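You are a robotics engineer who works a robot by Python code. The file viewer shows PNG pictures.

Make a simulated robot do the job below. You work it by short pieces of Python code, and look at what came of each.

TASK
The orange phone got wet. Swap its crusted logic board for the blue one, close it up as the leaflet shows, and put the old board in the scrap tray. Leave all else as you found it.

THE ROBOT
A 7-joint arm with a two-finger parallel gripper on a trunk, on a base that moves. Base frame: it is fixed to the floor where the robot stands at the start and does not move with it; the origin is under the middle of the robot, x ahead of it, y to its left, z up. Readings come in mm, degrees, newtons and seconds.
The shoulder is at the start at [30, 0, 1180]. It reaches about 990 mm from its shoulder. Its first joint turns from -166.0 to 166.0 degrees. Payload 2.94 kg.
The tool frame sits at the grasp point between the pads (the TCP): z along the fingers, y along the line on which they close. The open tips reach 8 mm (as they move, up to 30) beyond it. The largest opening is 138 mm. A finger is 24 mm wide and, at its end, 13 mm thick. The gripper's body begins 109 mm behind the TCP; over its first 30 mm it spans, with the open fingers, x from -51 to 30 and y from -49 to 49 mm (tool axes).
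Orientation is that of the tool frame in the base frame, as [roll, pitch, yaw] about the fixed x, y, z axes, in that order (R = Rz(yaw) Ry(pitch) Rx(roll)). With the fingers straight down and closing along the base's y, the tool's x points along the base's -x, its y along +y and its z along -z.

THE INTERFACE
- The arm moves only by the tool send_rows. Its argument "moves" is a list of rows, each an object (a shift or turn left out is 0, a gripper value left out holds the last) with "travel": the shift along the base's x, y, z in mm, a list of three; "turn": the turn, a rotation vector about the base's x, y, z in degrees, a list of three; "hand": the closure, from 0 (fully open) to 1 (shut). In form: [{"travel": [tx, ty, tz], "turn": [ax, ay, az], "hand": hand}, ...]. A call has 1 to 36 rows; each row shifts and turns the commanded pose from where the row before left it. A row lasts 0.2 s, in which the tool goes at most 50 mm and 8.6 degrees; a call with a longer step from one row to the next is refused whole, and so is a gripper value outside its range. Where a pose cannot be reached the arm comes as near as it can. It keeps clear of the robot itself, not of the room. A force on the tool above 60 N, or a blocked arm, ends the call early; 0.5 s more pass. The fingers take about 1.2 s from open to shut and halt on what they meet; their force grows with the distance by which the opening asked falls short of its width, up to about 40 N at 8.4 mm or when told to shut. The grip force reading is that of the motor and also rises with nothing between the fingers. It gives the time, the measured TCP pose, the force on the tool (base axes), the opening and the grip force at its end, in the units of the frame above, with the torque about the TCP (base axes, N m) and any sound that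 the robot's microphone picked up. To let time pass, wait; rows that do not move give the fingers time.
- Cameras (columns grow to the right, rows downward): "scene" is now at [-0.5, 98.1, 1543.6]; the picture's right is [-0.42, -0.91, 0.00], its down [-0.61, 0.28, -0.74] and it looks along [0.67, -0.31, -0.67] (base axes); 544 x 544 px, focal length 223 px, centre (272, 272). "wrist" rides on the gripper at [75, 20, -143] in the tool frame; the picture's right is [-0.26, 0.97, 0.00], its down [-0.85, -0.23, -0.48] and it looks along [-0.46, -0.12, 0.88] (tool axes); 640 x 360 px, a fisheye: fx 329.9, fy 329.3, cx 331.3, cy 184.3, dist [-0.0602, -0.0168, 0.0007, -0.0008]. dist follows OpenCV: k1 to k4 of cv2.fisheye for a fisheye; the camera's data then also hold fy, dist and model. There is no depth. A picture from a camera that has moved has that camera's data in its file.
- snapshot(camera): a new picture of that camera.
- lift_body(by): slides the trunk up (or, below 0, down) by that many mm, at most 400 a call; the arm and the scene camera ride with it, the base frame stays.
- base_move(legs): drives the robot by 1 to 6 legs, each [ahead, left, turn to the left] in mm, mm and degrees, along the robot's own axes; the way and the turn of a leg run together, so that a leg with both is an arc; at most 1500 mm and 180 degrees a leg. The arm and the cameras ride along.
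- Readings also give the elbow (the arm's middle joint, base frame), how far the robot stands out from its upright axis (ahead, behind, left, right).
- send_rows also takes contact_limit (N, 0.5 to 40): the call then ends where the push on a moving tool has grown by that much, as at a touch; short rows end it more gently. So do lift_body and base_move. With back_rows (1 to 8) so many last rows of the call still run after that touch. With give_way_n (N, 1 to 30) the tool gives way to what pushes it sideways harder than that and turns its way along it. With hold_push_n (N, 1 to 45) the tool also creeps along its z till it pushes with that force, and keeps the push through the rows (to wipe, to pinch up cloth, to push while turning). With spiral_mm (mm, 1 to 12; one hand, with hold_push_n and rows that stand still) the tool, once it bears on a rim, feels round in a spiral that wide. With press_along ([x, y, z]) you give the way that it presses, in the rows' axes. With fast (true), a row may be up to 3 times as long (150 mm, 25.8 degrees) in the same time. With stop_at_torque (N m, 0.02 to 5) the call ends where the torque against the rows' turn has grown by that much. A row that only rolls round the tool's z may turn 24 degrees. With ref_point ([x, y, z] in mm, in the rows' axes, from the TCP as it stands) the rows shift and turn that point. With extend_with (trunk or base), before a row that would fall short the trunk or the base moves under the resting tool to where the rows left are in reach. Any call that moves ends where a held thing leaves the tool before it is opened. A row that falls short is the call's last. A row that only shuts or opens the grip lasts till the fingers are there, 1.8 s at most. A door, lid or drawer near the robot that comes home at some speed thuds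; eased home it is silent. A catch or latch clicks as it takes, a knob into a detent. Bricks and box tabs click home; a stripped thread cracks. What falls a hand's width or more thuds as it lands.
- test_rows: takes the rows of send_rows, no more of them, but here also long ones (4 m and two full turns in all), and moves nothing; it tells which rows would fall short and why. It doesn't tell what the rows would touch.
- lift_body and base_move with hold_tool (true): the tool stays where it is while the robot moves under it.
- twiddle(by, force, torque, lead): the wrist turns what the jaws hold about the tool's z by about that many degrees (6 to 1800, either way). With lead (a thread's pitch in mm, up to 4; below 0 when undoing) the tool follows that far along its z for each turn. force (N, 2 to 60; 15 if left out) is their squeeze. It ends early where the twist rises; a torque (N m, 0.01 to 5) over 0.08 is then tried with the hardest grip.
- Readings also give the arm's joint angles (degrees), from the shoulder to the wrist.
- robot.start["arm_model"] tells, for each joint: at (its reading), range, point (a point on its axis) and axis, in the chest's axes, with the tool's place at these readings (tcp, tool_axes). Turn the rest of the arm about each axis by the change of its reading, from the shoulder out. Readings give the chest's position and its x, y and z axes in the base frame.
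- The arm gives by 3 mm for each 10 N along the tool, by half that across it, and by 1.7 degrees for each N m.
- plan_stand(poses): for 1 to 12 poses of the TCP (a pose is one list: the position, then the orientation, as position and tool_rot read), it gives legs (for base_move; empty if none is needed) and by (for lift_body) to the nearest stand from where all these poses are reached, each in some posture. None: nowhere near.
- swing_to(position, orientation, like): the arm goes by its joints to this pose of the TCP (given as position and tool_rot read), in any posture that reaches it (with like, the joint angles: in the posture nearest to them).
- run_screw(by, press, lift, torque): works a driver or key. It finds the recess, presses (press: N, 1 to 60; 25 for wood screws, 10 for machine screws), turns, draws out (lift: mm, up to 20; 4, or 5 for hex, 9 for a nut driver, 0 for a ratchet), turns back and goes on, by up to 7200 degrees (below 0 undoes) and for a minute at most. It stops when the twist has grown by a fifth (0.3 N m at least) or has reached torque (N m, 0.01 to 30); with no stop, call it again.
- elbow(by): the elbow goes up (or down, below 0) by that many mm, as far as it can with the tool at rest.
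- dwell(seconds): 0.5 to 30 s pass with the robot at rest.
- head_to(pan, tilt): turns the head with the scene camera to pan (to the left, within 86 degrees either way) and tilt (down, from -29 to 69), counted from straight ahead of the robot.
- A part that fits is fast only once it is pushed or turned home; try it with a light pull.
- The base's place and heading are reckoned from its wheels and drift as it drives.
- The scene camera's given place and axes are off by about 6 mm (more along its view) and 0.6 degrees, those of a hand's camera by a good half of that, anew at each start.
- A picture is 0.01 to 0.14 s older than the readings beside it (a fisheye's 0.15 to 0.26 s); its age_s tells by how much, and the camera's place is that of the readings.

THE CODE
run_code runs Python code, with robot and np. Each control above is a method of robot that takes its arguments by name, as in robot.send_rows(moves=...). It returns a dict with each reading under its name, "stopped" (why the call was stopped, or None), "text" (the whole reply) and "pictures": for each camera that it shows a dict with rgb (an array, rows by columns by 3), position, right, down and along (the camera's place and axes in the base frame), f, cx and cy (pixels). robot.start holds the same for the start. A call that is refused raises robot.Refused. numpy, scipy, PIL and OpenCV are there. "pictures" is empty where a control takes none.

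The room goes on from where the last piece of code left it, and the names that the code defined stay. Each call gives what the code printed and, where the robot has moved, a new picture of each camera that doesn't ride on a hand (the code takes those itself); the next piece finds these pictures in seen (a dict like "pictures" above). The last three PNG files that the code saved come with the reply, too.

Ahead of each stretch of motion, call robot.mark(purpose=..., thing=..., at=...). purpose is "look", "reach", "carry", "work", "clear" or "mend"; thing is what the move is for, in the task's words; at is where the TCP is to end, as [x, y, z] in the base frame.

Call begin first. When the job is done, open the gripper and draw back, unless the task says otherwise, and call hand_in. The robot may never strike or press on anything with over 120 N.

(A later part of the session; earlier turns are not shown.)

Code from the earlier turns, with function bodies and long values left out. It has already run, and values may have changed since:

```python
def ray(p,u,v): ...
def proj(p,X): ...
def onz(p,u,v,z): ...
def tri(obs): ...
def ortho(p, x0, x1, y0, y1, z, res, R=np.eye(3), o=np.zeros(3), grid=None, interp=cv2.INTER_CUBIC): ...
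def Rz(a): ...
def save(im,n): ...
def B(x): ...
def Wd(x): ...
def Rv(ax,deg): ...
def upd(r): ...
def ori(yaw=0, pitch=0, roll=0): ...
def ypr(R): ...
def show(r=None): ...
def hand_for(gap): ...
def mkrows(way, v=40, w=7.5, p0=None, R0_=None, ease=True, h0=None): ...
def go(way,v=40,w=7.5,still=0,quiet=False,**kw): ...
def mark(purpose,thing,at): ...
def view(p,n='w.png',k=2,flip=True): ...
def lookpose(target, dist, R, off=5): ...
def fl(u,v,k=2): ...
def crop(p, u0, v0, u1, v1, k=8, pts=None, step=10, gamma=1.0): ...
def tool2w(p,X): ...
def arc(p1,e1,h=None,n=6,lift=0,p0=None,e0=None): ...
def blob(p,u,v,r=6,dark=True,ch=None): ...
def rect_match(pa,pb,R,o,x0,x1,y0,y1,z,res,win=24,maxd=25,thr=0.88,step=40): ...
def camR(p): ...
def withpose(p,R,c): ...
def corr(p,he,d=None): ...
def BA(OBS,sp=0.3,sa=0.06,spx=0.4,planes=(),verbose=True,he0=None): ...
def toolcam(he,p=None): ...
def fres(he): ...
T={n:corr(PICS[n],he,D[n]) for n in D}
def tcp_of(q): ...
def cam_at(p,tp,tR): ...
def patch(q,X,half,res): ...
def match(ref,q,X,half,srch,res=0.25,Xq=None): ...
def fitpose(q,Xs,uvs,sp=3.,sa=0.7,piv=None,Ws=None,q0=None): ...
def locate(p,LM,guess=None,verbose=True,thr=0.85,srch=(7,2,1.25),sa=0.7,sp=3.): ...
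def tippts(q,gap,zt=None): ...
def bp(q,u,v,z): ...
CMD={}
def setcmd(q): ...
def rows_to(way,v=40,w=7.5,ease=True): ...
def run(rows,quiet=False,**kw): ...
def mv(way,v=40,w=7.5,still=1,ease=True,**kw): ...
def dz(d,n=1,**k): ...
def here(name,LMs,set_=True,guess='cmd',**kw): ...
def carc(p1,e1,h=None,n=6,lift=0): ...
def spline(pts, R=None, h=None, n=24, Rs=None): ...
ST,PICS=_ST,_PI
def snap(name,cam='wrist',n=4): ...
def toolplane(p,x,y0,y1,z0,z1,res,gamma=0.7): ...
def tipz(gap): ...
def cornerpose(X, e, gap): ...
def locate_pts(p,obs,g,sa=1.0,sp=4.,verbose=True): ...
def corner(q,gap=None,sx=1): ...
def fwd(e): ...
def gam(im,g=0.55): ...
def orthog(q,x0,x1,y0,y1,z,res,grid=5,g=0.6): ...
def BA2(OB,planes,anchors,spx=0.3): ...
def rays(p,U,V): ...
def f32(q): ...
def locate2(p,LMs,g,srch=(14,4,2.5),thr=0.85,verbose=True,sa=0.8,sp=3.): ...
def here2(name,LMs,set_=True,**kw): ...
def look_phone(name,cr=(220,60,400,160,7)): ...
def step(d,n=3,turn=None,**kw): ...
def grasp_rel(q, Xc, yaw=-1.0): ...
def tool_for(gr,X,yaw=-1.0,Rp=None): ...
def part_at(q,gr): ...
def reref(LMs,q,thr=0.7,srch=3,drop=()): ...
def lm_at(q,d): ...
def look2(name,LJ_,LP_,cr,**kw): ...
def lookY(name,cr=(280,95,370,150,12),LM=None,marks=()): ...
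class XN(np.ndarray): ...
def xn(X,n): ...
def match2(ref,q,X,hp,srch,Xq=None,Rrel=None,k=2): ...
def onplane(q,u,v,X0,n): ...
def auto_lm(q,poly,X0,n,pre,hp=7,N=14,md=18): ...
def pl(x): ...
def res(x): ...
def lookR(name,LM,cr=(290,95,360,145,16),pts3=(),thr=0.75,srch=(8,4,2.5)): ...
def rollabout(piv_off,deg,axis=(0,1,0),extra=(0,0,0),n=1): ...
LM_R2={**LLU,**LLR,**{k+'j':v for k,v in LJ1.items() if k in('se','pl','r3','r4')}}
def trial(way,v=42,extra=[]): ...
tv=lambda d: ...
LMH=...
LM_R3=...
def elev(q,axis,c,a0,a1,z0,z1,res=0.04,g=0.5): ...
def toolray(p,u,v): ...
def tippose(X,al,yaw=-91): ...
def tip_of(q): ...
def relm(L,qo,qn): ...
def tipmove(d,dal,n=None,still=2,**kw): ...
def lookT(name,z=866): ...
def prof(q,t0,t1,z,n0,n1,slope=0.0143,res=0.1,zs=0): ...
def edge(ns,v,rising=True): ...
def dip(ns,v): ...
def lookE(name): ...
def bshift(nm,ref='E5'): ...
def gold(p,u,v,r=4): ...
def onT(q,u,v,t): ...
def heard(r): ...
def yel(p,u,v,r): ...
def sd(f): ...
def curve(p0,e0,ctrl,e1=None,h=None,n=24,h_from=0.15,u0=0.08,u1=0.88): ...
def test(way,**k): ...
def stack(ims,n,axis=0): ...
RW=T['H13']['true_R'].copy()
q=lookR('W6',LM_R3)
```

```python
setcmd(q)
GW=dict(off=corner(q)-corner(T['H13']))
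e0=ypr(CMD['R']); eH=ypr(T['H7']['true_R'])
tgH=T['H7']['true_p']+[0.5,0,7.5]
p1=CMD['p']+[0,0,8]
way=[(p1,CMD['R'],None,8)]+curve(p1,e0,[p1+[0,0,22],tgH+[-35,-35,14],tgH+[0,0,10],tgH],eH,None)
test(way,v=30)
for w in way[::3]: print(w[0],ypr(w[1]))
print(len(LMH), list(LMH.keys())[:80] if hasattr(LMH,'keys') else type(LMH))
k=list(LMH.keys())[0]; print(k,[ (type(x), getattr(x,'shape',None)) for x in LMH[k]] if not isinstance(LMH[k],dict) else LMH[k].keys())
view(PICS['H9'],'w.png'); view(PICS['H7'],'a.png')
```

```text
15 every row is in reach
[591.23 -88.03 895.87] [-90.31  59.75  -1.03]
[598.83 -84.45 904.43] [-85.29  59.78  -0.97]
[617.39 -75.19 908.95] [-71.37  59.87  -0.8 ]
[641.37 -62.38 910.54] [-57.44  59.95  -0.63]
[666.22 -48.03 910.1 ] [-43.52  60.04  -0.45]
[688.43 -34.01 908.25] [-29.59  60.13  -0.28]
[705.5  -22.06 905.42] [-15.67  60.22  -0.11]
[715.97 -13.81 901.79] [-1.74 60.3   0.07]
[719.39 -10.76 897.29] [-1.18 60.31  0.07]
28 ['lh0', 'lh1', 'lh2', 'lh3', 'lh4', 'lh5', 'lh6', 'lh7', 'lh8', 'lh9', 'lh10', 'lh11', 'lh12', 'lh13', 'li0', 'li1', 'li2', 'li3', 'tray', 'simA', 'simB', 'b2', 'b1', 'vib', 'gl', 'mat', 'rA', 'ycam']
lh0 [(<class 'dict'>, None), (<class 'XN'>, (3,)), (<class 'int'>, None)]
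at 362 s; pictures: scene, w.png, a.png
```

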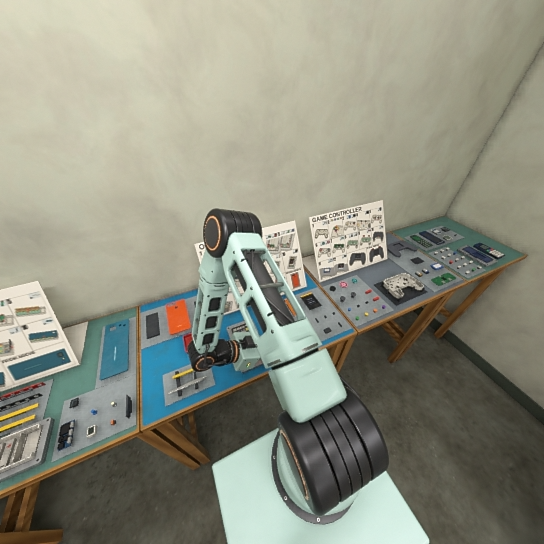

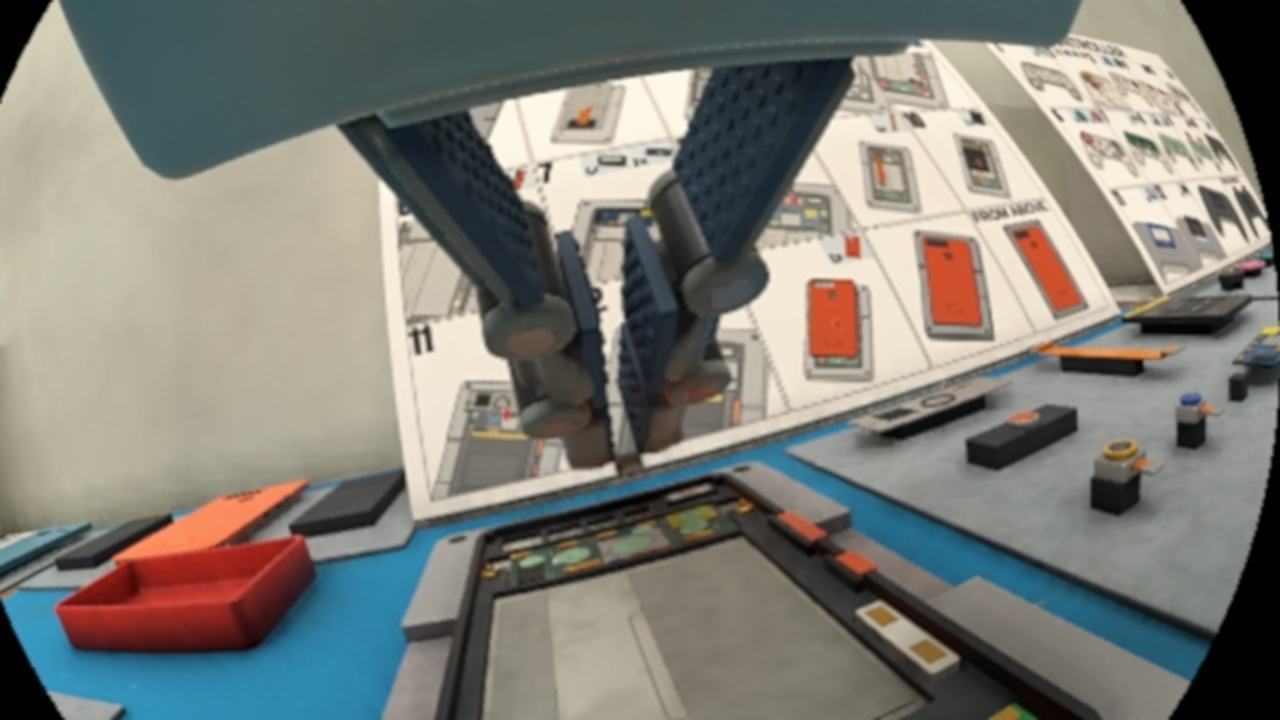

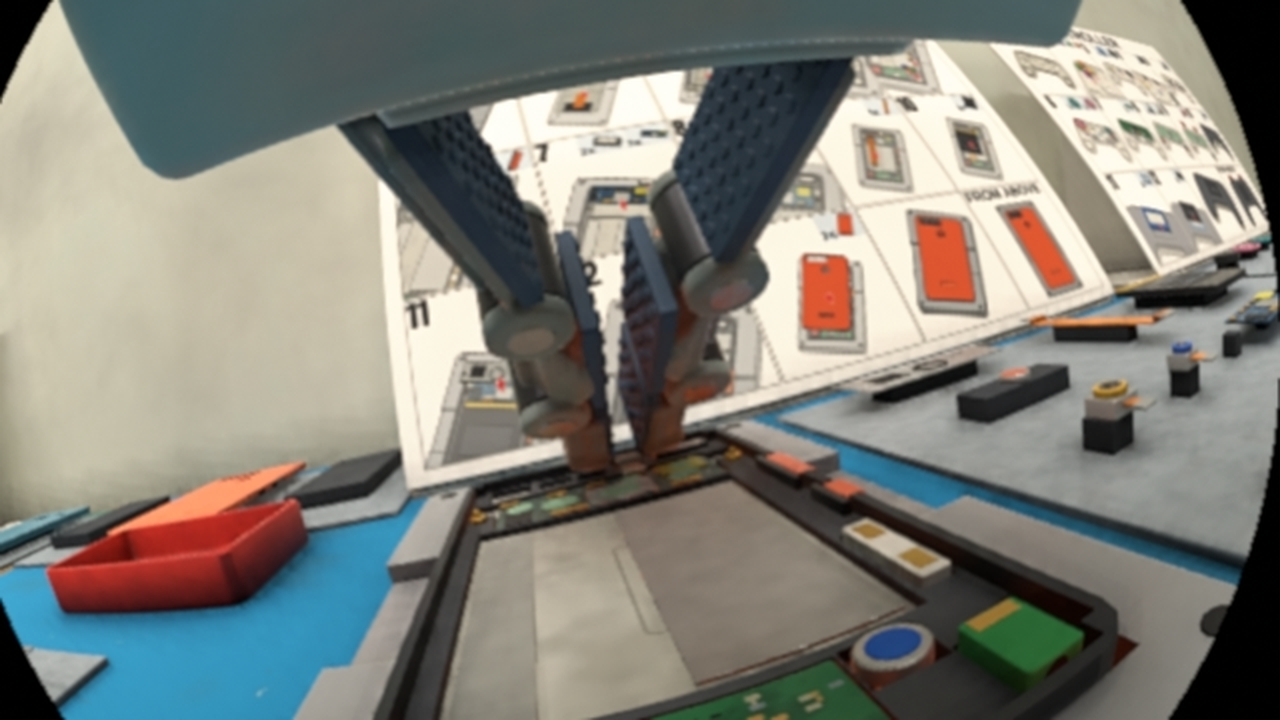

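```python
mark('carry','white camera',tgH)
r=mv(way,v=30,still=2)
q=lookY('W7',cr=(280,95,370,150,12),LM=LMH)
print(corner(q)-corner(T['H7']), ypr(q['true_R'])-eH)
print(type(q['obs']), list(q['obs'].items())[:2] if hasattr(q['obs'],'items') else q['obs'][:2])
for k,v in LMH.items(): print(k,[n for n in T if T[n] is v[0]],np.array(v[1]),v[2])
view(PICS['W7'],'w.png')
```

```text
t 365.9 p [718.67 -11.11 896.7 ] ypr [-1.  59.8  0.8] F [-0.14 -0.24 -0.4 ] M [0.04 0.02 0.03] gap 7.7 grip 40.0 stop None
    ['mean force: [0.24, 0.23, -0.4]', "joints allow a turn about the tool's z of: [280.0, -220.0]"]
    cmd [719.39 -10.76 897.29] [-1.18 60.31  0.07] est [718.52 -10.7  896.47]
true [718.   -13.04 896.19] [-1.65 60.3   1.05] corner [737.32 -13.07 871.35] | -read [-0.68 -1.93 -0.51] | n 28 med 0.11 bad [] sd [0.15 0.12 0.08]
[-0.87 -1.95  6.38] [-0.46 -0.01  0.98]
<class 'dict'> [('lh0', (np.float64(154.32034144702942), np.float64(305.62706176254517))), ('lh1', (np.float64(147.9689166051607), np.float64(199.3277818604381)))]
lh0 ['H1'] [ 906.82 -325.21 1000.92] 7
lh1 ['H1'] [ 832.53 -221.79  866.54] 7
lh2 ['H1'] [ 906.48 -269.21  998.99] 7
lh3 ['H1'] [ 865.57 -166.22  923.89] 7
lh4 ['H1'] [ 861.   -281.69  918.52] 7
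lh5 ['H1'] [ 865.9  -210.79  925.54] 7
lh6 ['H1'] [ 830.22 -309.17  864.51] 7
lh7 ['H1'] [ 838.25 -185.27  875.83] 7
lh8 ['H1'] [ 885.02 -301.35  961.64] 7
lh9 ['H1'] [ 859.49 -134.51  912.35] 7
lh10 ['H1'] [ 868.24 -261.34  930.9 ] 7
lh11 ['H1'] [ 866.77 -327.78  929.86] 7
lh12 ['H1'] [ 836.58 -138.82  871.76] 7
lh13 ['H1'] [ 900.28 -212.82  986.64] 7
li0 ['H1'] [873.54  55.58 932.78] 7
li1 ['H1'] [852.5   31.65 895.98] 7
li2 ['H1'] [834.08  52.49 862.78] 7
li3 ['H1'] [845.46  47.32 883.1 ] 7
tray ['H1'] [735.65 118.38 849.3 ] 10
simA ['H1'] [641.09 -31.61 866.  ] 8
simB ['H1'] [627.   -30.65 866.  ] 8
b2 ['H1'] [658.62 -35.87 867.  ] 8
b1 ['H1'] [684.97 -37.41 867.  ] 8
vib ['H1'] [613.38 -19.34 865.3 ] 7
gl ['H1'] [685.51  46.04 863.6 ] 7
mat ['H1'] [795.06 -80.56 850.8 ] 7
rA ['H1'] [ 713.62 -108.63  855.  ] 8
ycam ['H1'] [ 647.42 -100.03  864.  ] 10
at 366 s; pictures: scene, b.png, w.png
```

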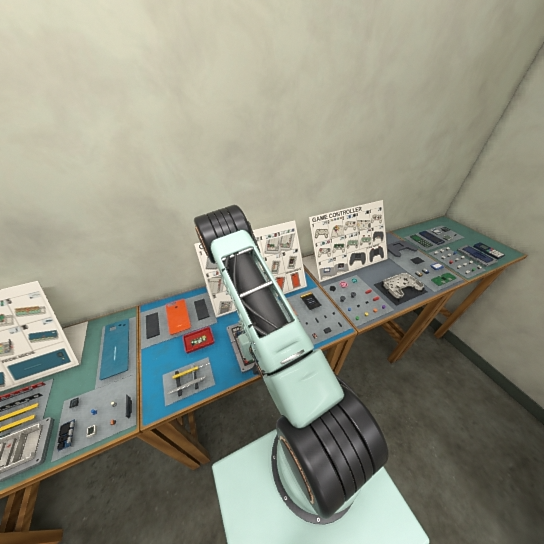

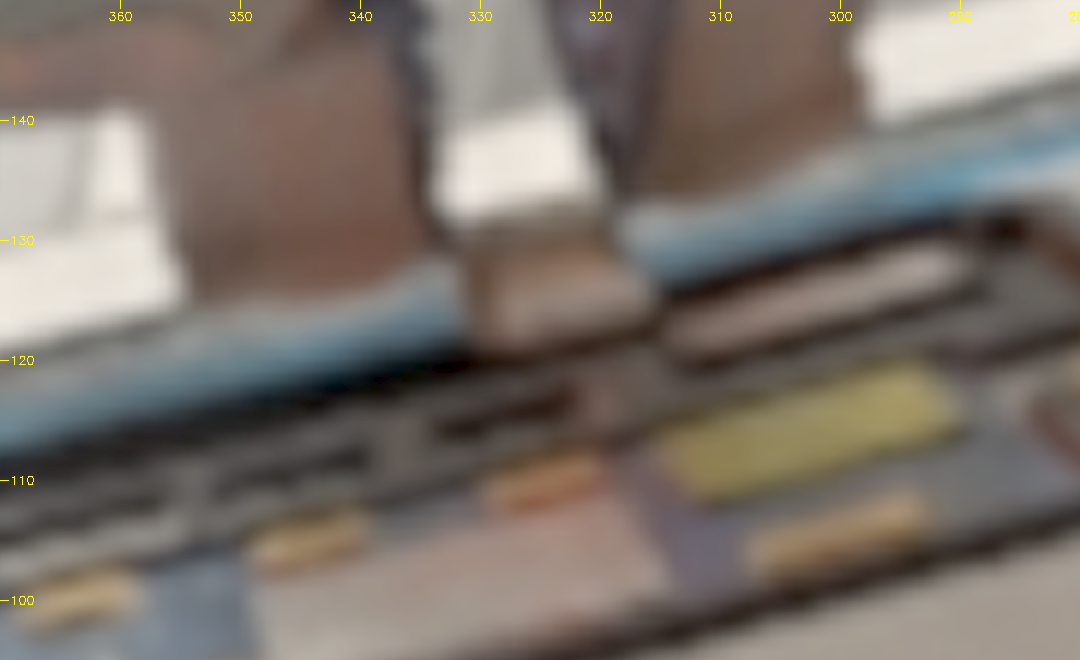

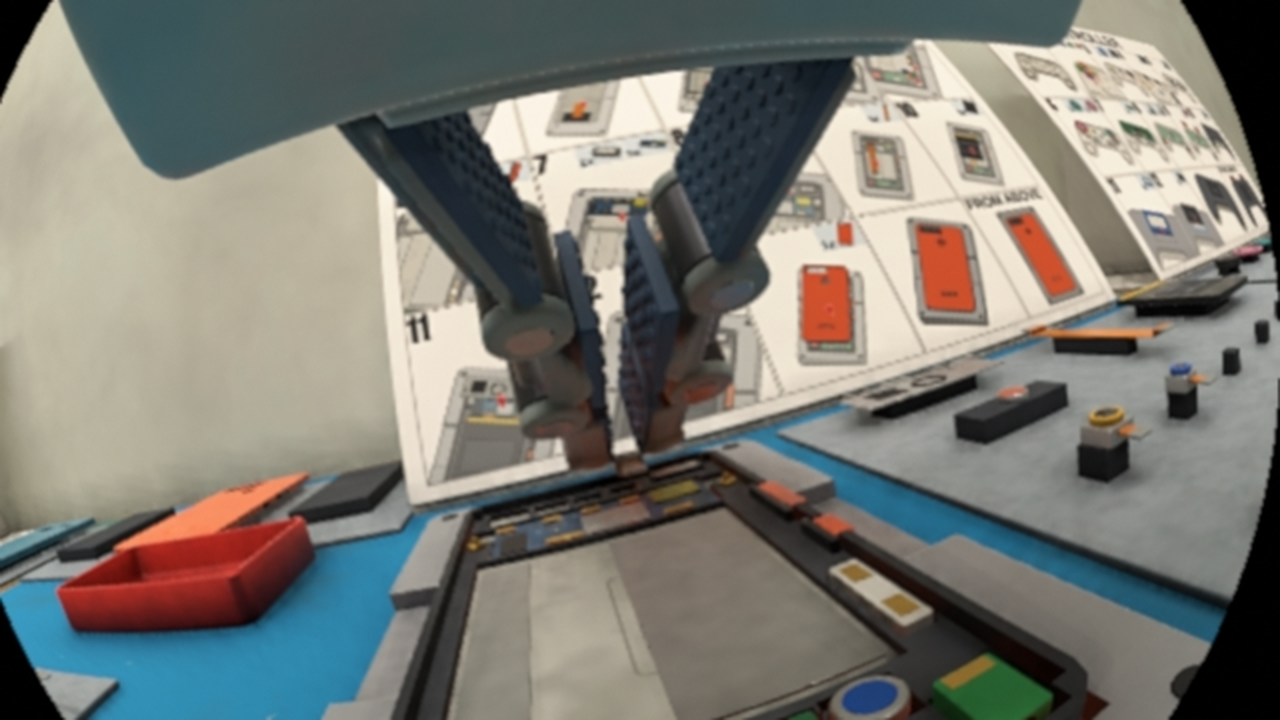

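```python
from scipy.optimize import least_squares
from scipy.spatial.transform import Rotation as Rot
def Rz(a):
    a=np.radians(a); return np.array([[np.cos(a),-np.sin(a),0],[np.sin(a),np.cos(a),0],[0,0,1]])
PC=np.array([668.,0,864])
def solve2(q,LM,ph,verbose=True,sd=0.25):
    """q: located pic with obs; ph: keys that ride on the phone. Returns pic dict with pose in PHONE coords (+ 'shift')."""
    ks=[k for k in q['obs'] if k in LM]
    X=np.array([np.array(LM[k][1],float) for k in ks]); uv=np.array([q['obs'][k] for k in ks]); isp=np.array([k in ph for k in ks])
    def pose(x): return q['true_p']+x[:3], Rot.from_rotvec(np.radians(x[3:6])).as_matrix()@q['true_R']
    def res(x):
        tp,R=pose(x); c=cam_at(q,tp,R); Y=X.copy()
        Y[isp]=(X[isp]-PC)@Rz(x[8]).T+PC+[x[6],x[7],0]
        e=np.array([proj(c,Wd(y)) for y in Y])-uv
        return np.r_[e.ravel()/sd,x[6]/2,x[7]/2,x[8]/1.0]
    s=least_squares(res,np.zeros(9),loss='soft_l1',f_scale=1.5); x=s.x
    tp,R=pose(x); Ri=Rz(-x[8]); tp2=Ri@(tp-PC-[x[6],x[7],0])+PC; R2=Ri@R
    o=dict(cam_at(q,tp2,R2)); o['true_p']=tp2; o['true_R']=R2; o['gap']=q['gap']; o['shift']=x[6:]; o['tp']=q['tp']; o['tR']=q['tR']; o['jig_p']=tp; o['obs']=q['obs']
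    e=np.linalg.norm(res(x)[:-3].reshape(-1,2),axis=1)*sd
    if verbose: print('phone-frame TCP',tp2,ypr(R2),'corner',corner(o),'shift',x[6:],'n',len(ks),'nph',isp.sum(),'med',np.median(e).round(2),'big',[(k,round(v,1)) for k,v in zip(ks,e) if v>0.5])
    return o
PH_H=['simA','simB','b2','b1','vib']
for nm in ['H4','H6','H7','H9','W7']:
    print(nm,end=' '); solve2(T[nm],LMH,PH_H)
sd(lm_at); sd(locate2)
```

```text
H4 phone-frame TCP [719.04 -10.66 889.78] [-1.39 60.34  0.13] corner [738.36 -11.07 864.97] shift [-0.26 -0.32  0.25] n 27 nph 5 med 0.12 big [('simB', np.float64(0.6))]
H6 phone-frame TCP [719.02 -11.05 894.91] [-1.2  60.07  0.18] corner [738.56 -11.37 869.81] shift [-0.47 -0.37  0.05] n 28 nph 5 med 0.09 big [('lh9', np.float64(0.6)), ('mat', np.float64(0.8))]
H7 phone-frame TCP [719.16 -10.61 889.79] [-1.13 60.35  0.13] corner [738.47 -10.92 864.99] shift [-0.65 -0.52  0.03] n 27 nph 5 med 0.14 big [('lh9', np.float64(0.5)), ('tray', np.float64(0.5))]
H9 phone-frame TCP [721.64 -11.15 903.08] [-1.18 60.18  0.16] corner [740.88 -11.46 878.22] shift [-0.17 -0.76  0.07] n 27 nph 4 med 0.08 big [('tray', np.float64(0.7)), ('gl', np.float64(0.5))]
W7 phone-frame TCP [718.38 -13.41 896.15] [-1.9  60.36  1.11] corner [737.73 -13.48 871.33] shift [-0.86 -0.02  0.29] n 28 nph 5 med 0.08 big [('tray', np.float64(1.5))]
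## lm_at d items + NULL|self CALL get_iter k uv z h swap build_ma swap get_iter for_iter:to L2 unpack_s =>k; unpack_s =>uv, z; =>h, k; q bp + NULL q build_li uv list_ext z list_app CALL CALL h build_tu map_add jump_bac:to L1 end_for swap =>h; =>z; =>uv; =>k; return_v swap swap =>h; =>z; =>uv; =>k; reraise
## locate2 g =>q; camR + NULL g CALL =>R; g 'position' [] =>c; Wd + NULL tcp_of + NULL g CALL 0 [] CALL =>piv; np zeros + NULL|self 6 CALL =>x; R c p piv build_tu <code object mk at 0x7fed49309fb0, file  make_fun set_func:closure =>mk; f32 + NULL p CALL mk x CALL =>q; srch get_iter extended for_iter:to L16 =>s_; LMs items + NULL|self CALL get_iter k ref X hp swap build_ma swap get_iter for_iter:to L3 unpack_s =>k; unpack_s =>ref, X; =>hp, k; match2 + NULL ref, q X, hp s_ CALL map_add jump_bac:to L2 end_for =>M; =>X; =>ref; =>k; =>hp; M items + NULL|self CALL get_iter k m swap build_ma swap get_iter for_iter:to L7 unpack_s =>k; =>m; m pop_jump:to L5 jump_bac:to L4 m 1 [] thr compare_:bool(>) pop_jump:to L6 jump_bac:to L4 k m map_add jump_bac:to L4 end_for =>M; =>k; =>m; len + NULL M CALL 4 compare_:bool(<) pop_jump:to L8 print + NULL 'too few' list + NULL M CALL CALL q swap return_v np array + NULL|self M get_iter k swap build_li swap get_iter for_iter:to L10 =>k, LMs; k [] 1 [] list_app jump_bac:to L9 end_for swap =>k; CALL RB T (@) =>Xw; np array + NULL|self M values + NULL|self CALL get_iter m swap build_li swap get_iter for_iter:to L12 =>m; m 0 [] list_app jump_bac:to L11 end_for swap =>m; CALL =>uv; np array + NULL|self M values + NULL|self CALL get_iter m swap build_li swap get_iter for_iter:to L14 =>m; m 2 [] list_app jump_bac:to L13 end_for swap =>m; CALL =>W; W Xw mk uv build_tu <code object er at 0x7fed49b4e310, file  make_fun set_func:closure =>er; er sa sp build_tu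 <code object <lambda> at 0x7fed49364ff0, make_fun set_func:closure =>res; s_, srch 0 [] compare_:bool(==) pop_jump:to L15 least_squares + NULL res x 'soft_l1' 2 ('loss', 'f_scale') CALL x =>x; least_squares + NULL res x 'cauchy' 2 ('loss', 'f_scale') CALL =>sol; sol x =>x; mk x CALL =>q; extended jump_bac:to L1 end_for np linalg norm + NULL|self er x CALL 1 ('axis',) CALL =>e; np sqrt + NULL|self np diag + NULL|self np linalg inv + NULL|self sol jac T sol jac (@) CALL CALL CALL =>sd; tcp_of + NULL q CALL unpack_s q 'true_p' =>; q 'true_R' =>; zip + NULL M uv e CALL get_iter k u ee swap build_ma swap get_iter for_iter:to L19 unpack_s =>k; =>u; =>ee; ee 1 compare_:bool(<) pop_jump:to L18 jump_bac:to L17 k tuple + NULL u CALL map_add jump_bac:to L17 end_for swap =>ee; =>u; =>k; q 'obs' =>; verbose to_bool pop_jump:to L23 print + NULL 'true' q 'true_p' [] ypr + NULL q 'true_R' [] CALL 'corner' corner + NULL q CALL '| -read' q 'true_p' [] p 'tp' [] (-) '| n' len + NULL e CALL 'med' np median + NULL|self e CALL round + NULL|self 2 CALL 'bad' zip + NULL M e CALL get_iter k ee swap build_li swap get_iter for_iter:to L22 unpack_s =>k; =>ee; ee 1 compare_:bool(>) pop_jump:to L21 jump_bac:to L20 k list_app jump_bac:to L20 end_for swap =>ee; =>k; 'sd' sd 3 None binary_s CALL q return_v swap swap =>hp; =>X; =>ref; =>k; reraise swap swap =>m; =>k; reraise swap swap =>k; reraise swap swap =>m; reraise swap swap =>m; reraise swap swap =>ee; =>u; =>k; reraise swap swap =>ee; =>k; reraise
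at 366 s; pictures: none, as the robot has not moved
```

```python
def fl(x,y): return (639.5-(x-0.5)/2-0.0+0.0-0.25+0.0, 359.5-(y-0.5)/2-0.25)
qH7=T['H7']
LPH=lm_at(qH7,{'pL':(fl(478,516),864.8,6),'pR':(fl(733,453),864.8,5),'vib2':(fl(893,642),865.3,12),'spk':(fl(995,614),865.5,10),'spk2':(fl(1075,640),865.5,8),
 'bayNR':(fl(912,608),862.5,8),'bayFL':(fl(484,543),862.5,6),'slot':(fl(655,628),862.5,8),'pcb1':(fl(810,700),863.5,8),'pcb2':(fl(756,703),863.5,7),'bayN':(fl(697,684),862.5,8),
 'simC':(fl(868,533),866,9),'simD':(fl(918,558),866,9),'bt1':(fl(785,463),867.3,9),'bt2':(fl(838,488),867.3,9)})
LFH={k:(qH7,v[1],v[2]) for k,v in LMH.items() if k not in PH_H and k!='tray'}
# re-anchor the fixed marks on H7's own pixel observations
def reanchor(q,LM):
    out={}
    for k,(ref,X,hp) in LM.items():
        out[k]=(q,X,hp)
    return out
LH2={**LFH,**LPH}
for k,v in LPH.items(): print(k,np.array(v[1]))
def reloc(nm,LM,ph,thr=0.8):
    g=T[nm]; qq=locate2(dict(PICS[nm]),LM,g,thr=thr,srch=(5,2.5),verbose=False); return solve2(qq,LM,ph)
for nm in ['H4','H6','H7','H9','W7']:
    print(nm,end=' '); o=reloc(nm,LH2,LPH)
```

```text
pL [717.16  29.97 864.8 ]
pR [714.85 -34.63 864.8 ]
vib2 [612.42 -18.93 865.3 ]
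spk [607.82 -29.45 865.5 ]
spk2 [596.3  -31.37 865.5 ]
bayNR [621.27 -26.68 862.5 ]
bayFL [700.52  28.15 862.5 ]
slot [639.8    1.56 862.5 ]
pcb1 [611.07  -8.57 863.5 ]
pcb2 [613.99  -3.9  863.5 ]
bayN [622.79   0.17 862.5 ]
simC [639.64 -30.94 866.  ]
simD [626.41 -31.15 866.  ]
bt1 [683.74 -36.31 867.3 ]
bt2 [658.76 -35.93 867.3 ]
H4 phone-frame TCP [718.77 -10.69 889.76] [-1.29 60.32  0.07] corner [738.08 -11.09 864.94] shift [0.45 0.2  0.07] n 37 nph 15 med 0.07 big []
H6 phone-frame TCP [718.87 -11.23 894.89] [-1.23 59.99  0.06] corner [738.38 -11.62 869.76] shift [0.05 0.05 0.06] n 34 nph 12 med 0.16 big [('mat', np.float64(0.9)), ('spk', np.float64(0.6)), ('spk2', np.float64(0.7)), ('bt2', np.float64(0.5))]
H7 phone-frame TCP [718.89 -10.75 889.79] [-1.19 60.31  0.08] corner [738.19 -11.12 864.98] shift [-0.   -0.01  0.  ] n 37 nph 15 med 0.01 big []
H9 phone-frame TCP [721.56 -11.52 903.  ] [-1.37 60.12  0.04] corner [740.78 -11.96 878.12] shift [ 0.19 -0.36  0.27] n 28 nph 7 med 0.17 big [('lh9', np.float64(0.6)), ('bayNR', np.float64(1.5)), ('bayFL', np.float64(0.5))]
W7 phone-frame TCP [718.19 -13.57 896.13] [-1.86 60.28  1.  ] corner [737.5  -13.7  871.29] shift [-0.19  0.46  0.22] n 34 nph 12 med 0.17 big [('mat', np.float64(1.0)), ('pL', np.float64(0.5)), ('spk', np.float64(0.9)), ('spk2', np.float64(1.0)), ('slot', np.float64(0.6))]
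at 366 s; pictures: none, as the robot has not moved
```

```python
stack([crop(PICS[n],308,112,345,140,16,gamma=0.6) for n in ['H9','W7']],'a.png',1)
stack([crop(PICS[n],308,112,345,140,16,gamma=0.6) for n in ['H10','H12','H13','W6']][2:],'b.png',1)
stack([crop(PICS[n],308,112,345,140,16,gamma=0.6) for n in ['H10','H7']],'c.png',1)
```

```text
at 366 s; pictures: a.png, b.png, c.png
```

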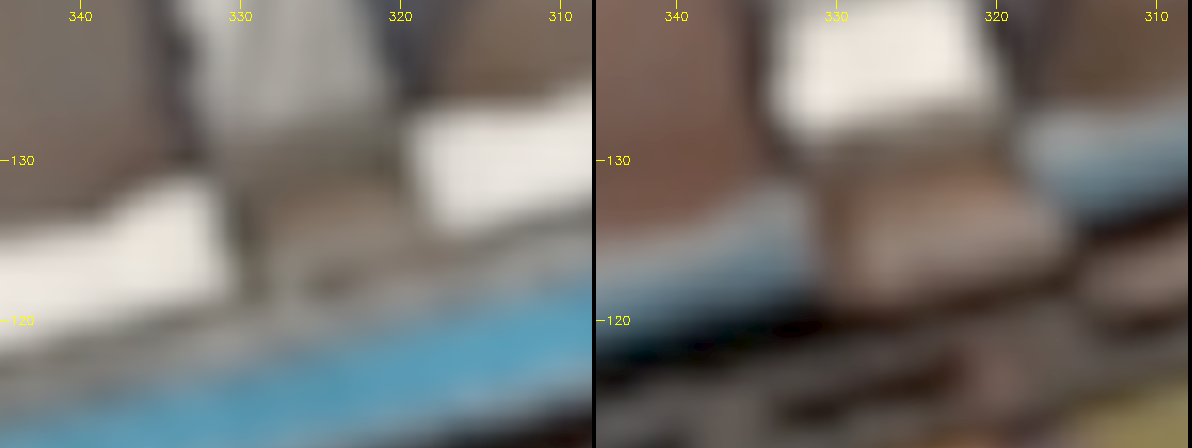

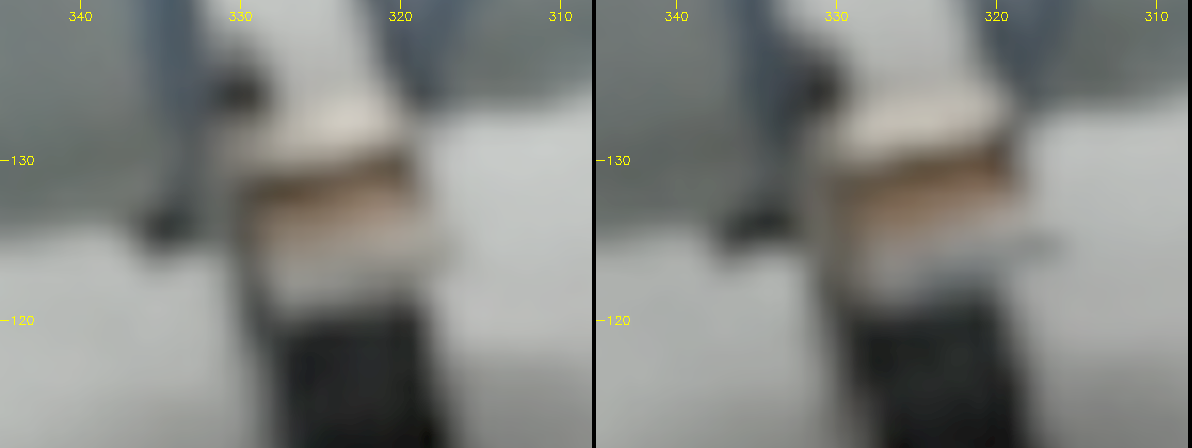

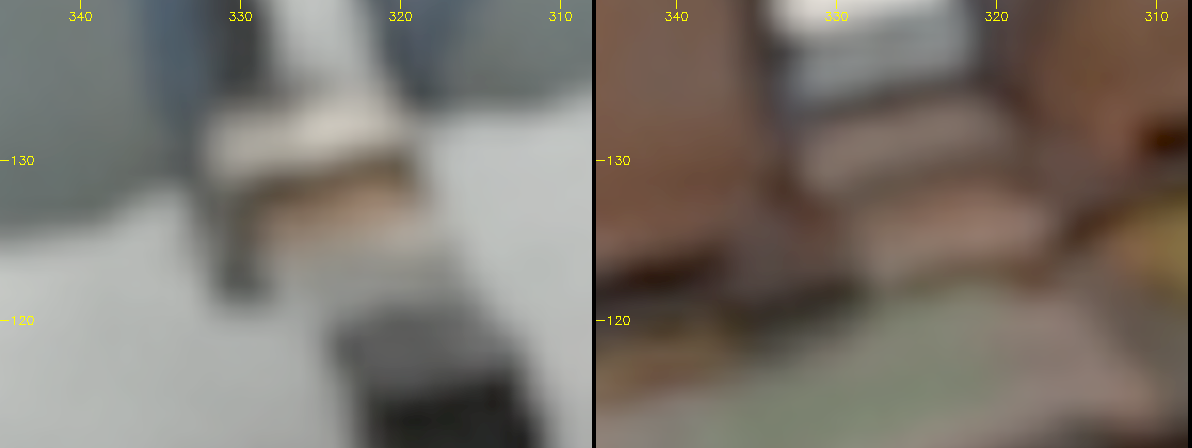

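```python
o=reloc('W7',LH2,LPH); setcmd(o)
CW=np.array([739.0,-11.12,864.72]); eW0=[-1.9,60.4,0.07]
def go_corner(C,e,gap,**k):
    p=cornerpose(C,e,gap); return mv([(p,ori(*e),None)],**k)
def lookP(nm,LM,ph,cr=(280,95,370,150,12),thr=0.8,marks=()):
    p=snap(nm); g=cam_at(p,ST['p']+CMD['dp'],CMD['dR']@ST['R'])
    qq=locate2(p,LM,g,thr=thr,srch=(8,4,2.5),verbose=False); T[nm]=qq; o=solve2(qq,LM,ph); T[nm+'p']=o
    save(crop(p,*cr,pts=[proj(o,Wd(np.array(x))) for x in marks],gamma=0.6),'b.png'); return o
mark('carry','white camera',cornerpose(CW,eW0,7.7))
r=go_corner(CW+[-0.2,-0.3,3.6],eW0,7.7,v=3,still=2)
o=lookP('W8',LH2,LPH); print(corner(o)-CW)
```

```text
phone-frame TCP [718.19 -13.57 896.13] [-1.86 60.28  1.  ] corner [737.5  -13.7  871.29] shift [-0.19  0.46  0.22] n 34 nph 12 med 0.17 big [('mat', np.float64(1.0)), ('pL', np.float64(0.5)), ('spk', np.float64(0.9)), ('spk2', np.float64(1.0)), ('slot', np.float64(0.6))]
t 366.8 p [721.74  -8.98 893.4 ] ypr [-1.  59.6 -0.3] F [ 0.22 -0.05  0.5 ] M [-0.03 -0.01  0.01] gap 7.7 grip 40.0 stop None
    ['mean force: [0.11, -0.15, 0.09]', "joints allow a turn about the tool's z of: [270.0, -220.0]"]
    cmd [719.44 -10.81 893.12] [-1.9  60.4   0.07] est [721.25 -11.44 892.83]
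phone-frame TCP [719.55 -10.54 893.31] [-1.87 60.22  0.22] corner [738.84 -11.06 868.45] shift [-0.15  0.39  0.23] n 34 nph 12 med 0.13 big [('mat', np.float64(0.6)), ('bayNR', np.float64(0.5))]
[-0.16  0.06  3.73]
at 367 s; pictures: scene, b.png
```

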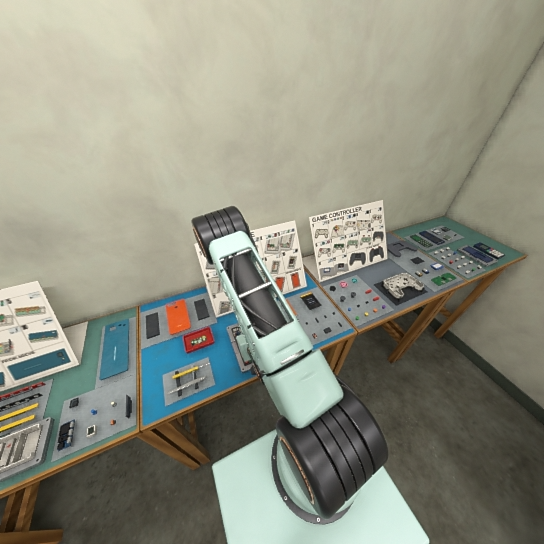

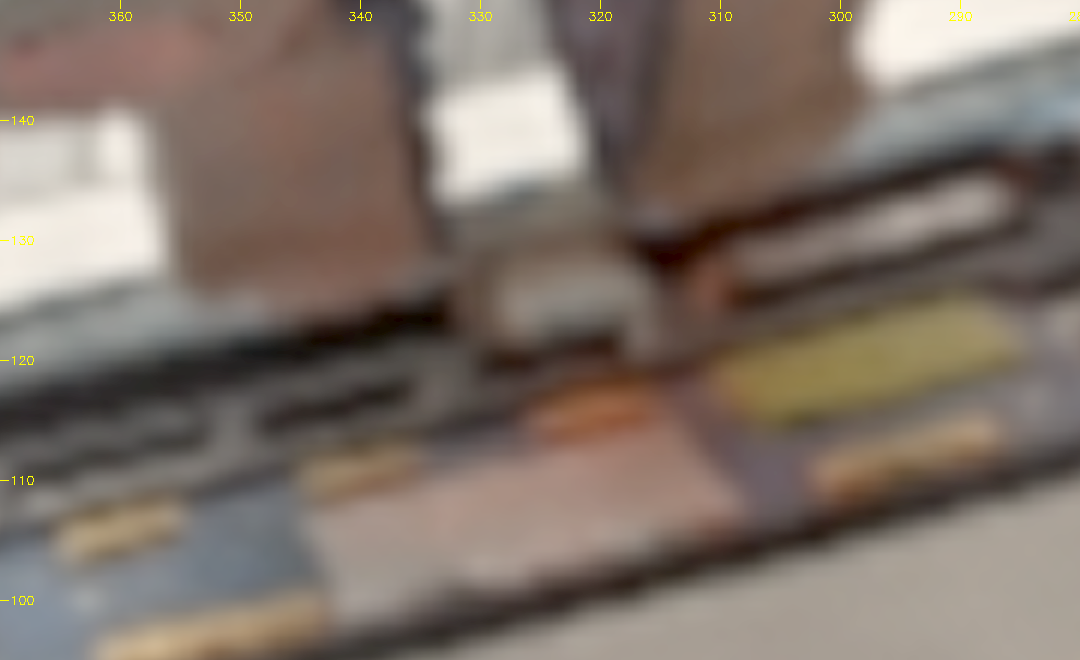

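```python
setcmd(o)
f,h,r=step([0,0,-3.2],n=4)
o=lookP('W9',LH2,LPH); print(corner(o)-CW)
```

```text
cmd [719.55 -10.54 890.11] F [0.59 0.08 0.76] M [ 0.04 -0.02 -0.01] gap 7.7 grip 39.7 [] 
phone-frame TCP [719.44 -10.82 890.38] [-1.89 60.19  0.13] corner [738.71 -11.4  865.51] shift [-0.02  0.42  0.27] n 37 nph 15 med 0.1 big []
[-0.29 -0.28  0.79]
at 368 s; pictures: scene, b.png
```

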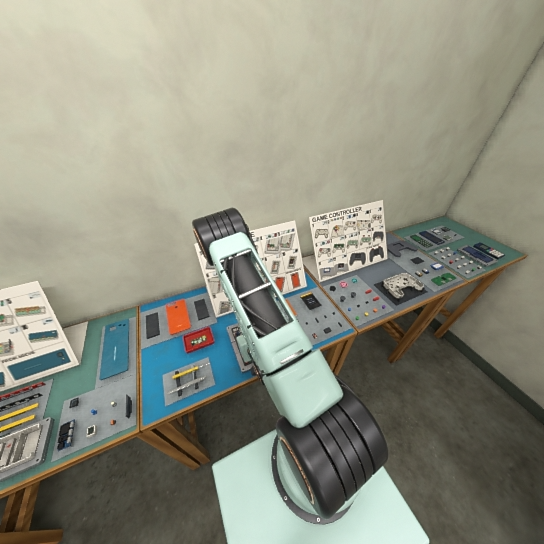

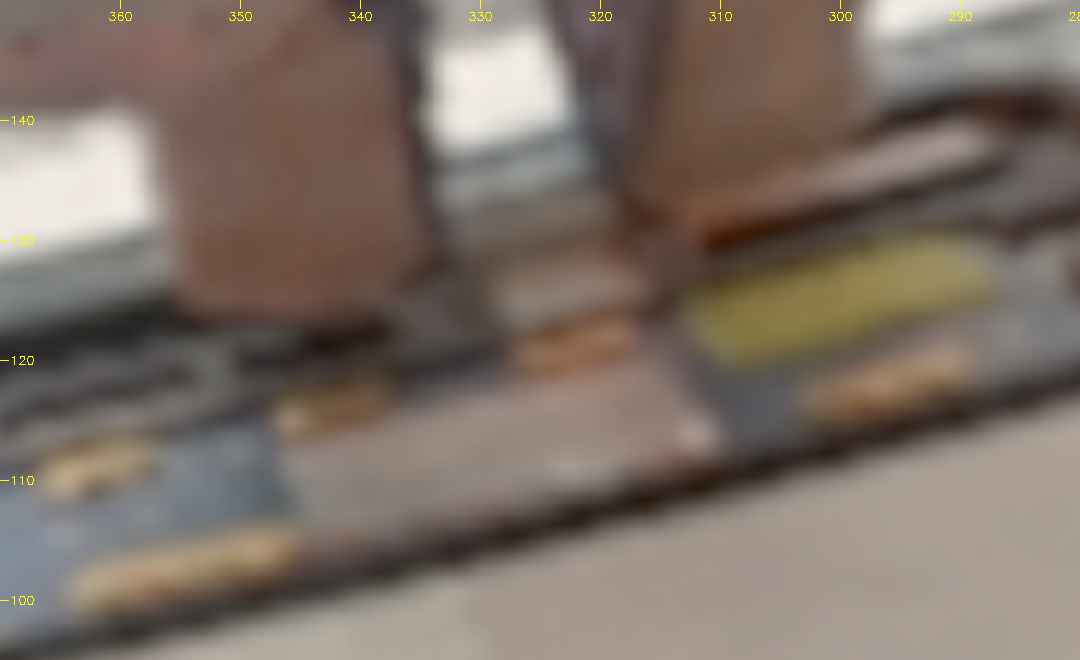

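```python
mark('work','white camera',CMD['p']+[0,0,-3])
f,h,r=step([0,0,-2.5],n=3)
o=lookP('W10',LH2,LPH); print(corner(o)-CW)
stack([crop(PICS[n],300,108,352,140,16,gamma=0.6) for n in ['H7','W10']],'b.png')
```

```text
cmd [719.55 -10.54 887.61] F [-0.17  0.25  3.15] M [-0.02 -0.08 -0.03] gap 7.7 grip 39.7 ['heard: snap'] 
phone-frame TCP [719.83 -10.59 889.32] [-1.91 60.31  0.05] corner [739.14 -11.2  864.48] shift [ 0.11 -0.06  0.33] n 37 nph 15 med 0.13 big [('pR', np.float64(0.5))]
[ 0.14 -0.08 -0.24]
at 369 s; pictures: scene, b.png
```

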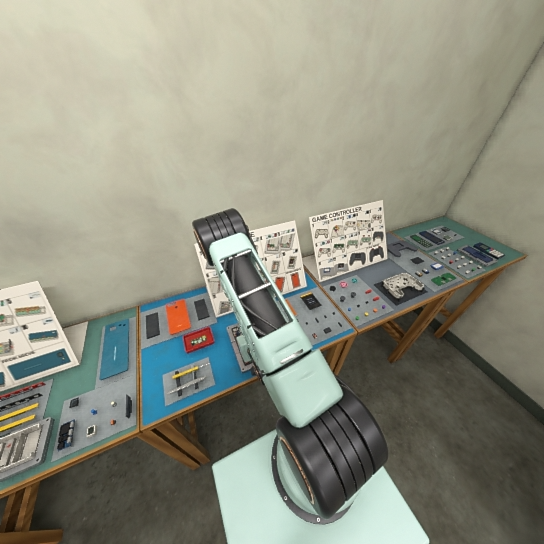

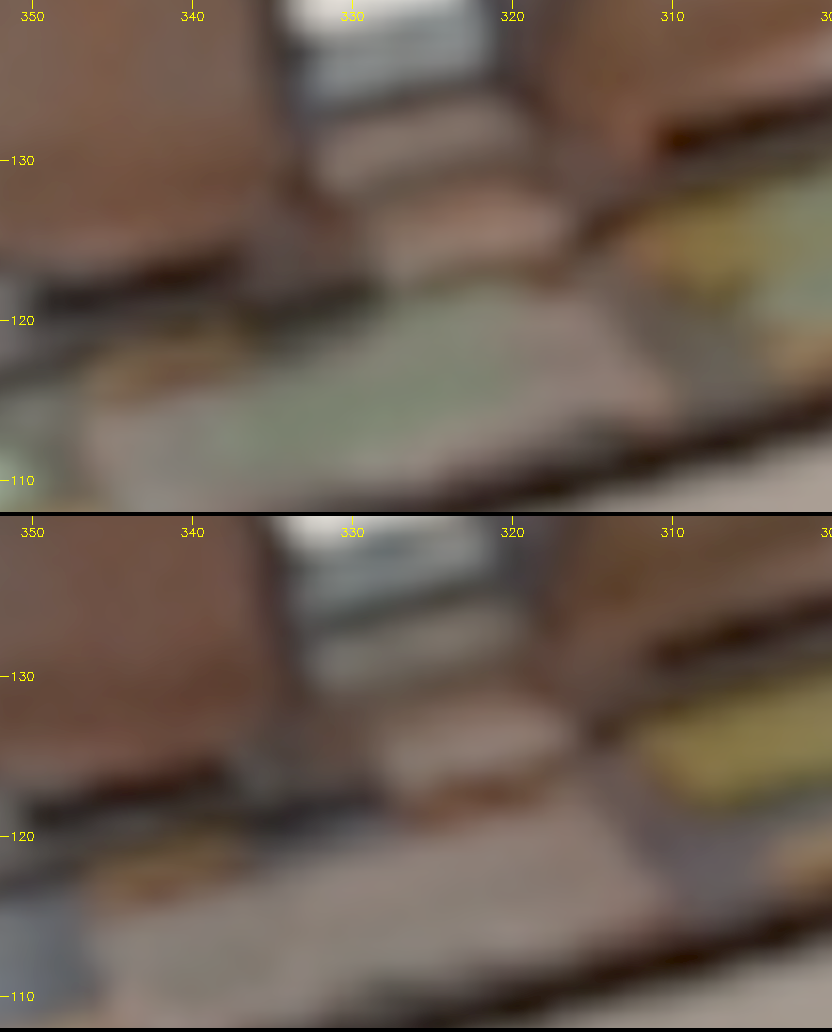

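```python
for nm in ['R3','R4','R5','R6','R7','R8','R9']:
    q=T[nm]; print(nm,q['true_p'],ypr(q['true_R']),corner(q),q['gap'],q['true_p']-q['tp'])
mark('clear','white camera',CMD['p']+[0,0,10])
r=run([tv([0,0,0.8]),{'hand':hand_for(12)}],quiet=True); print(r['finger_gap'],heard(r))
eR=ypr(T['R8']['true_R']); tgR=T['R8']['true_p']+[0,0,8.5]
p1=CMD['p']+[0,0,9]; e0=ypr(CMD['R'])
way=[(p1,CMD['R'],None,9)]+curve(p1,e0,[p1+[0,0,12],p1+[-30,-50,16],tgR+[10,30,22],tgR],eR,None)
test(way,v=35)
```

```text
R3 [737.37  17.02 891.95] [-91.94  59.88   0.94] [737.2   -2.29 866.87] 10.0 [ 0.26  1.16 -0.45]
R4 [737.36  17.57 891.36] [-92.33  60.22   1.33] [737.25  -1.6  866.58] 6.2 [-0.53 -0.46 -0.44]
R5 [739.03  17.88 892.92] [-91.7   59.96   0.46] [738.69  -1.17 868.04] 6.2 [-1.97  0.7  -1.48]
R6 [738.54  18.47 905.84] [-92.15  59.88   1.23] [738.45  -0.55 880.94] 6.2 [ 0.39 -0.55 -0.86]
R7 [ 591.22 -217.48  893.3 ] [-90.53  60.59  -0.64] [ 590.72 -236.8   868.63] 6.2 [-0.16  0.38 -0.7 ]
R8 [ 592.52 -217.69  889.39] [-90.5   60.57  -0.68] [ 592.01 -237.    864.72] 6.2 [-0.53  1.4  -0.31]
R9 [ 591.58 -217.4   896.9 ] [-89.77  60.34  -1.52] [ 590.88 -236.98  871.94] 11.0 [-0.2   0.78  0.7 ]
11.9 []
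15 every row is in reach
at 370 s; pictures: scene
```

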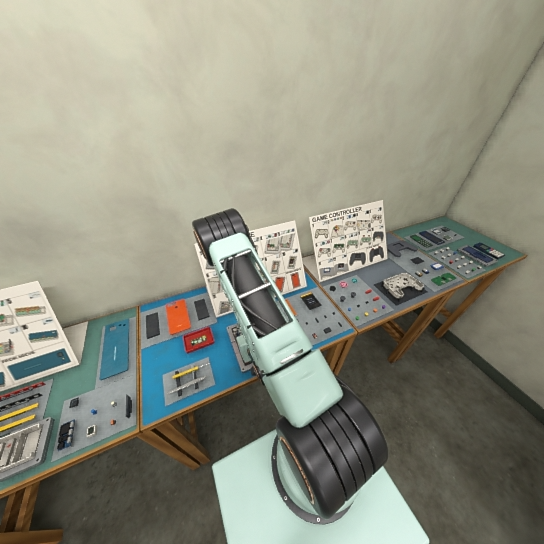

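```python
mark('reach','red camera',tgR)
r=mv(way,v=35,still=2)
q=lookR('W11',LM_R2)
print(q['true_p']-T['R8']['true_p'], ypr(q['true_R'])-eR)
stack([crop(PICS[n],295,100,355,140,14,gamma=0.6) for n in ['R9','W11']],'b.png')
view(PICS['W11'],'w.png')
```

```text
t 373.4 p [ 591.85 -215.27  899.1 ] ypr [-90.   60.3  -0.8] F [ 0.58  0.56 -0.5 ] M [-0.03  0.01 -0.01] gap 12.4 grip 0.1 stop None
    ['mean force: [0.24, -0.49, -0.09]', "joints allow a turn about the tool's z of: [170.0, -180.0]"]
    cmd [ 592.52 -217.69  897.89] [-90.5   60.57  -0.68] est [ 589.67 -216.84  899.01]
true [ 592.63 -215.11  898.59] [-90.14  60.74  -1.2 ] corner [ 591.97 -234.96  873.71] | -read [ 0.78  0.16 -0.51] | n 7 med 0.09 bad [] sd [0.52 1.33 0.84]
[0.11 2.58 9.19] [ 0.36  0.17 -0.52]
at 373 s; pictures: scene, b.png, w.png
```

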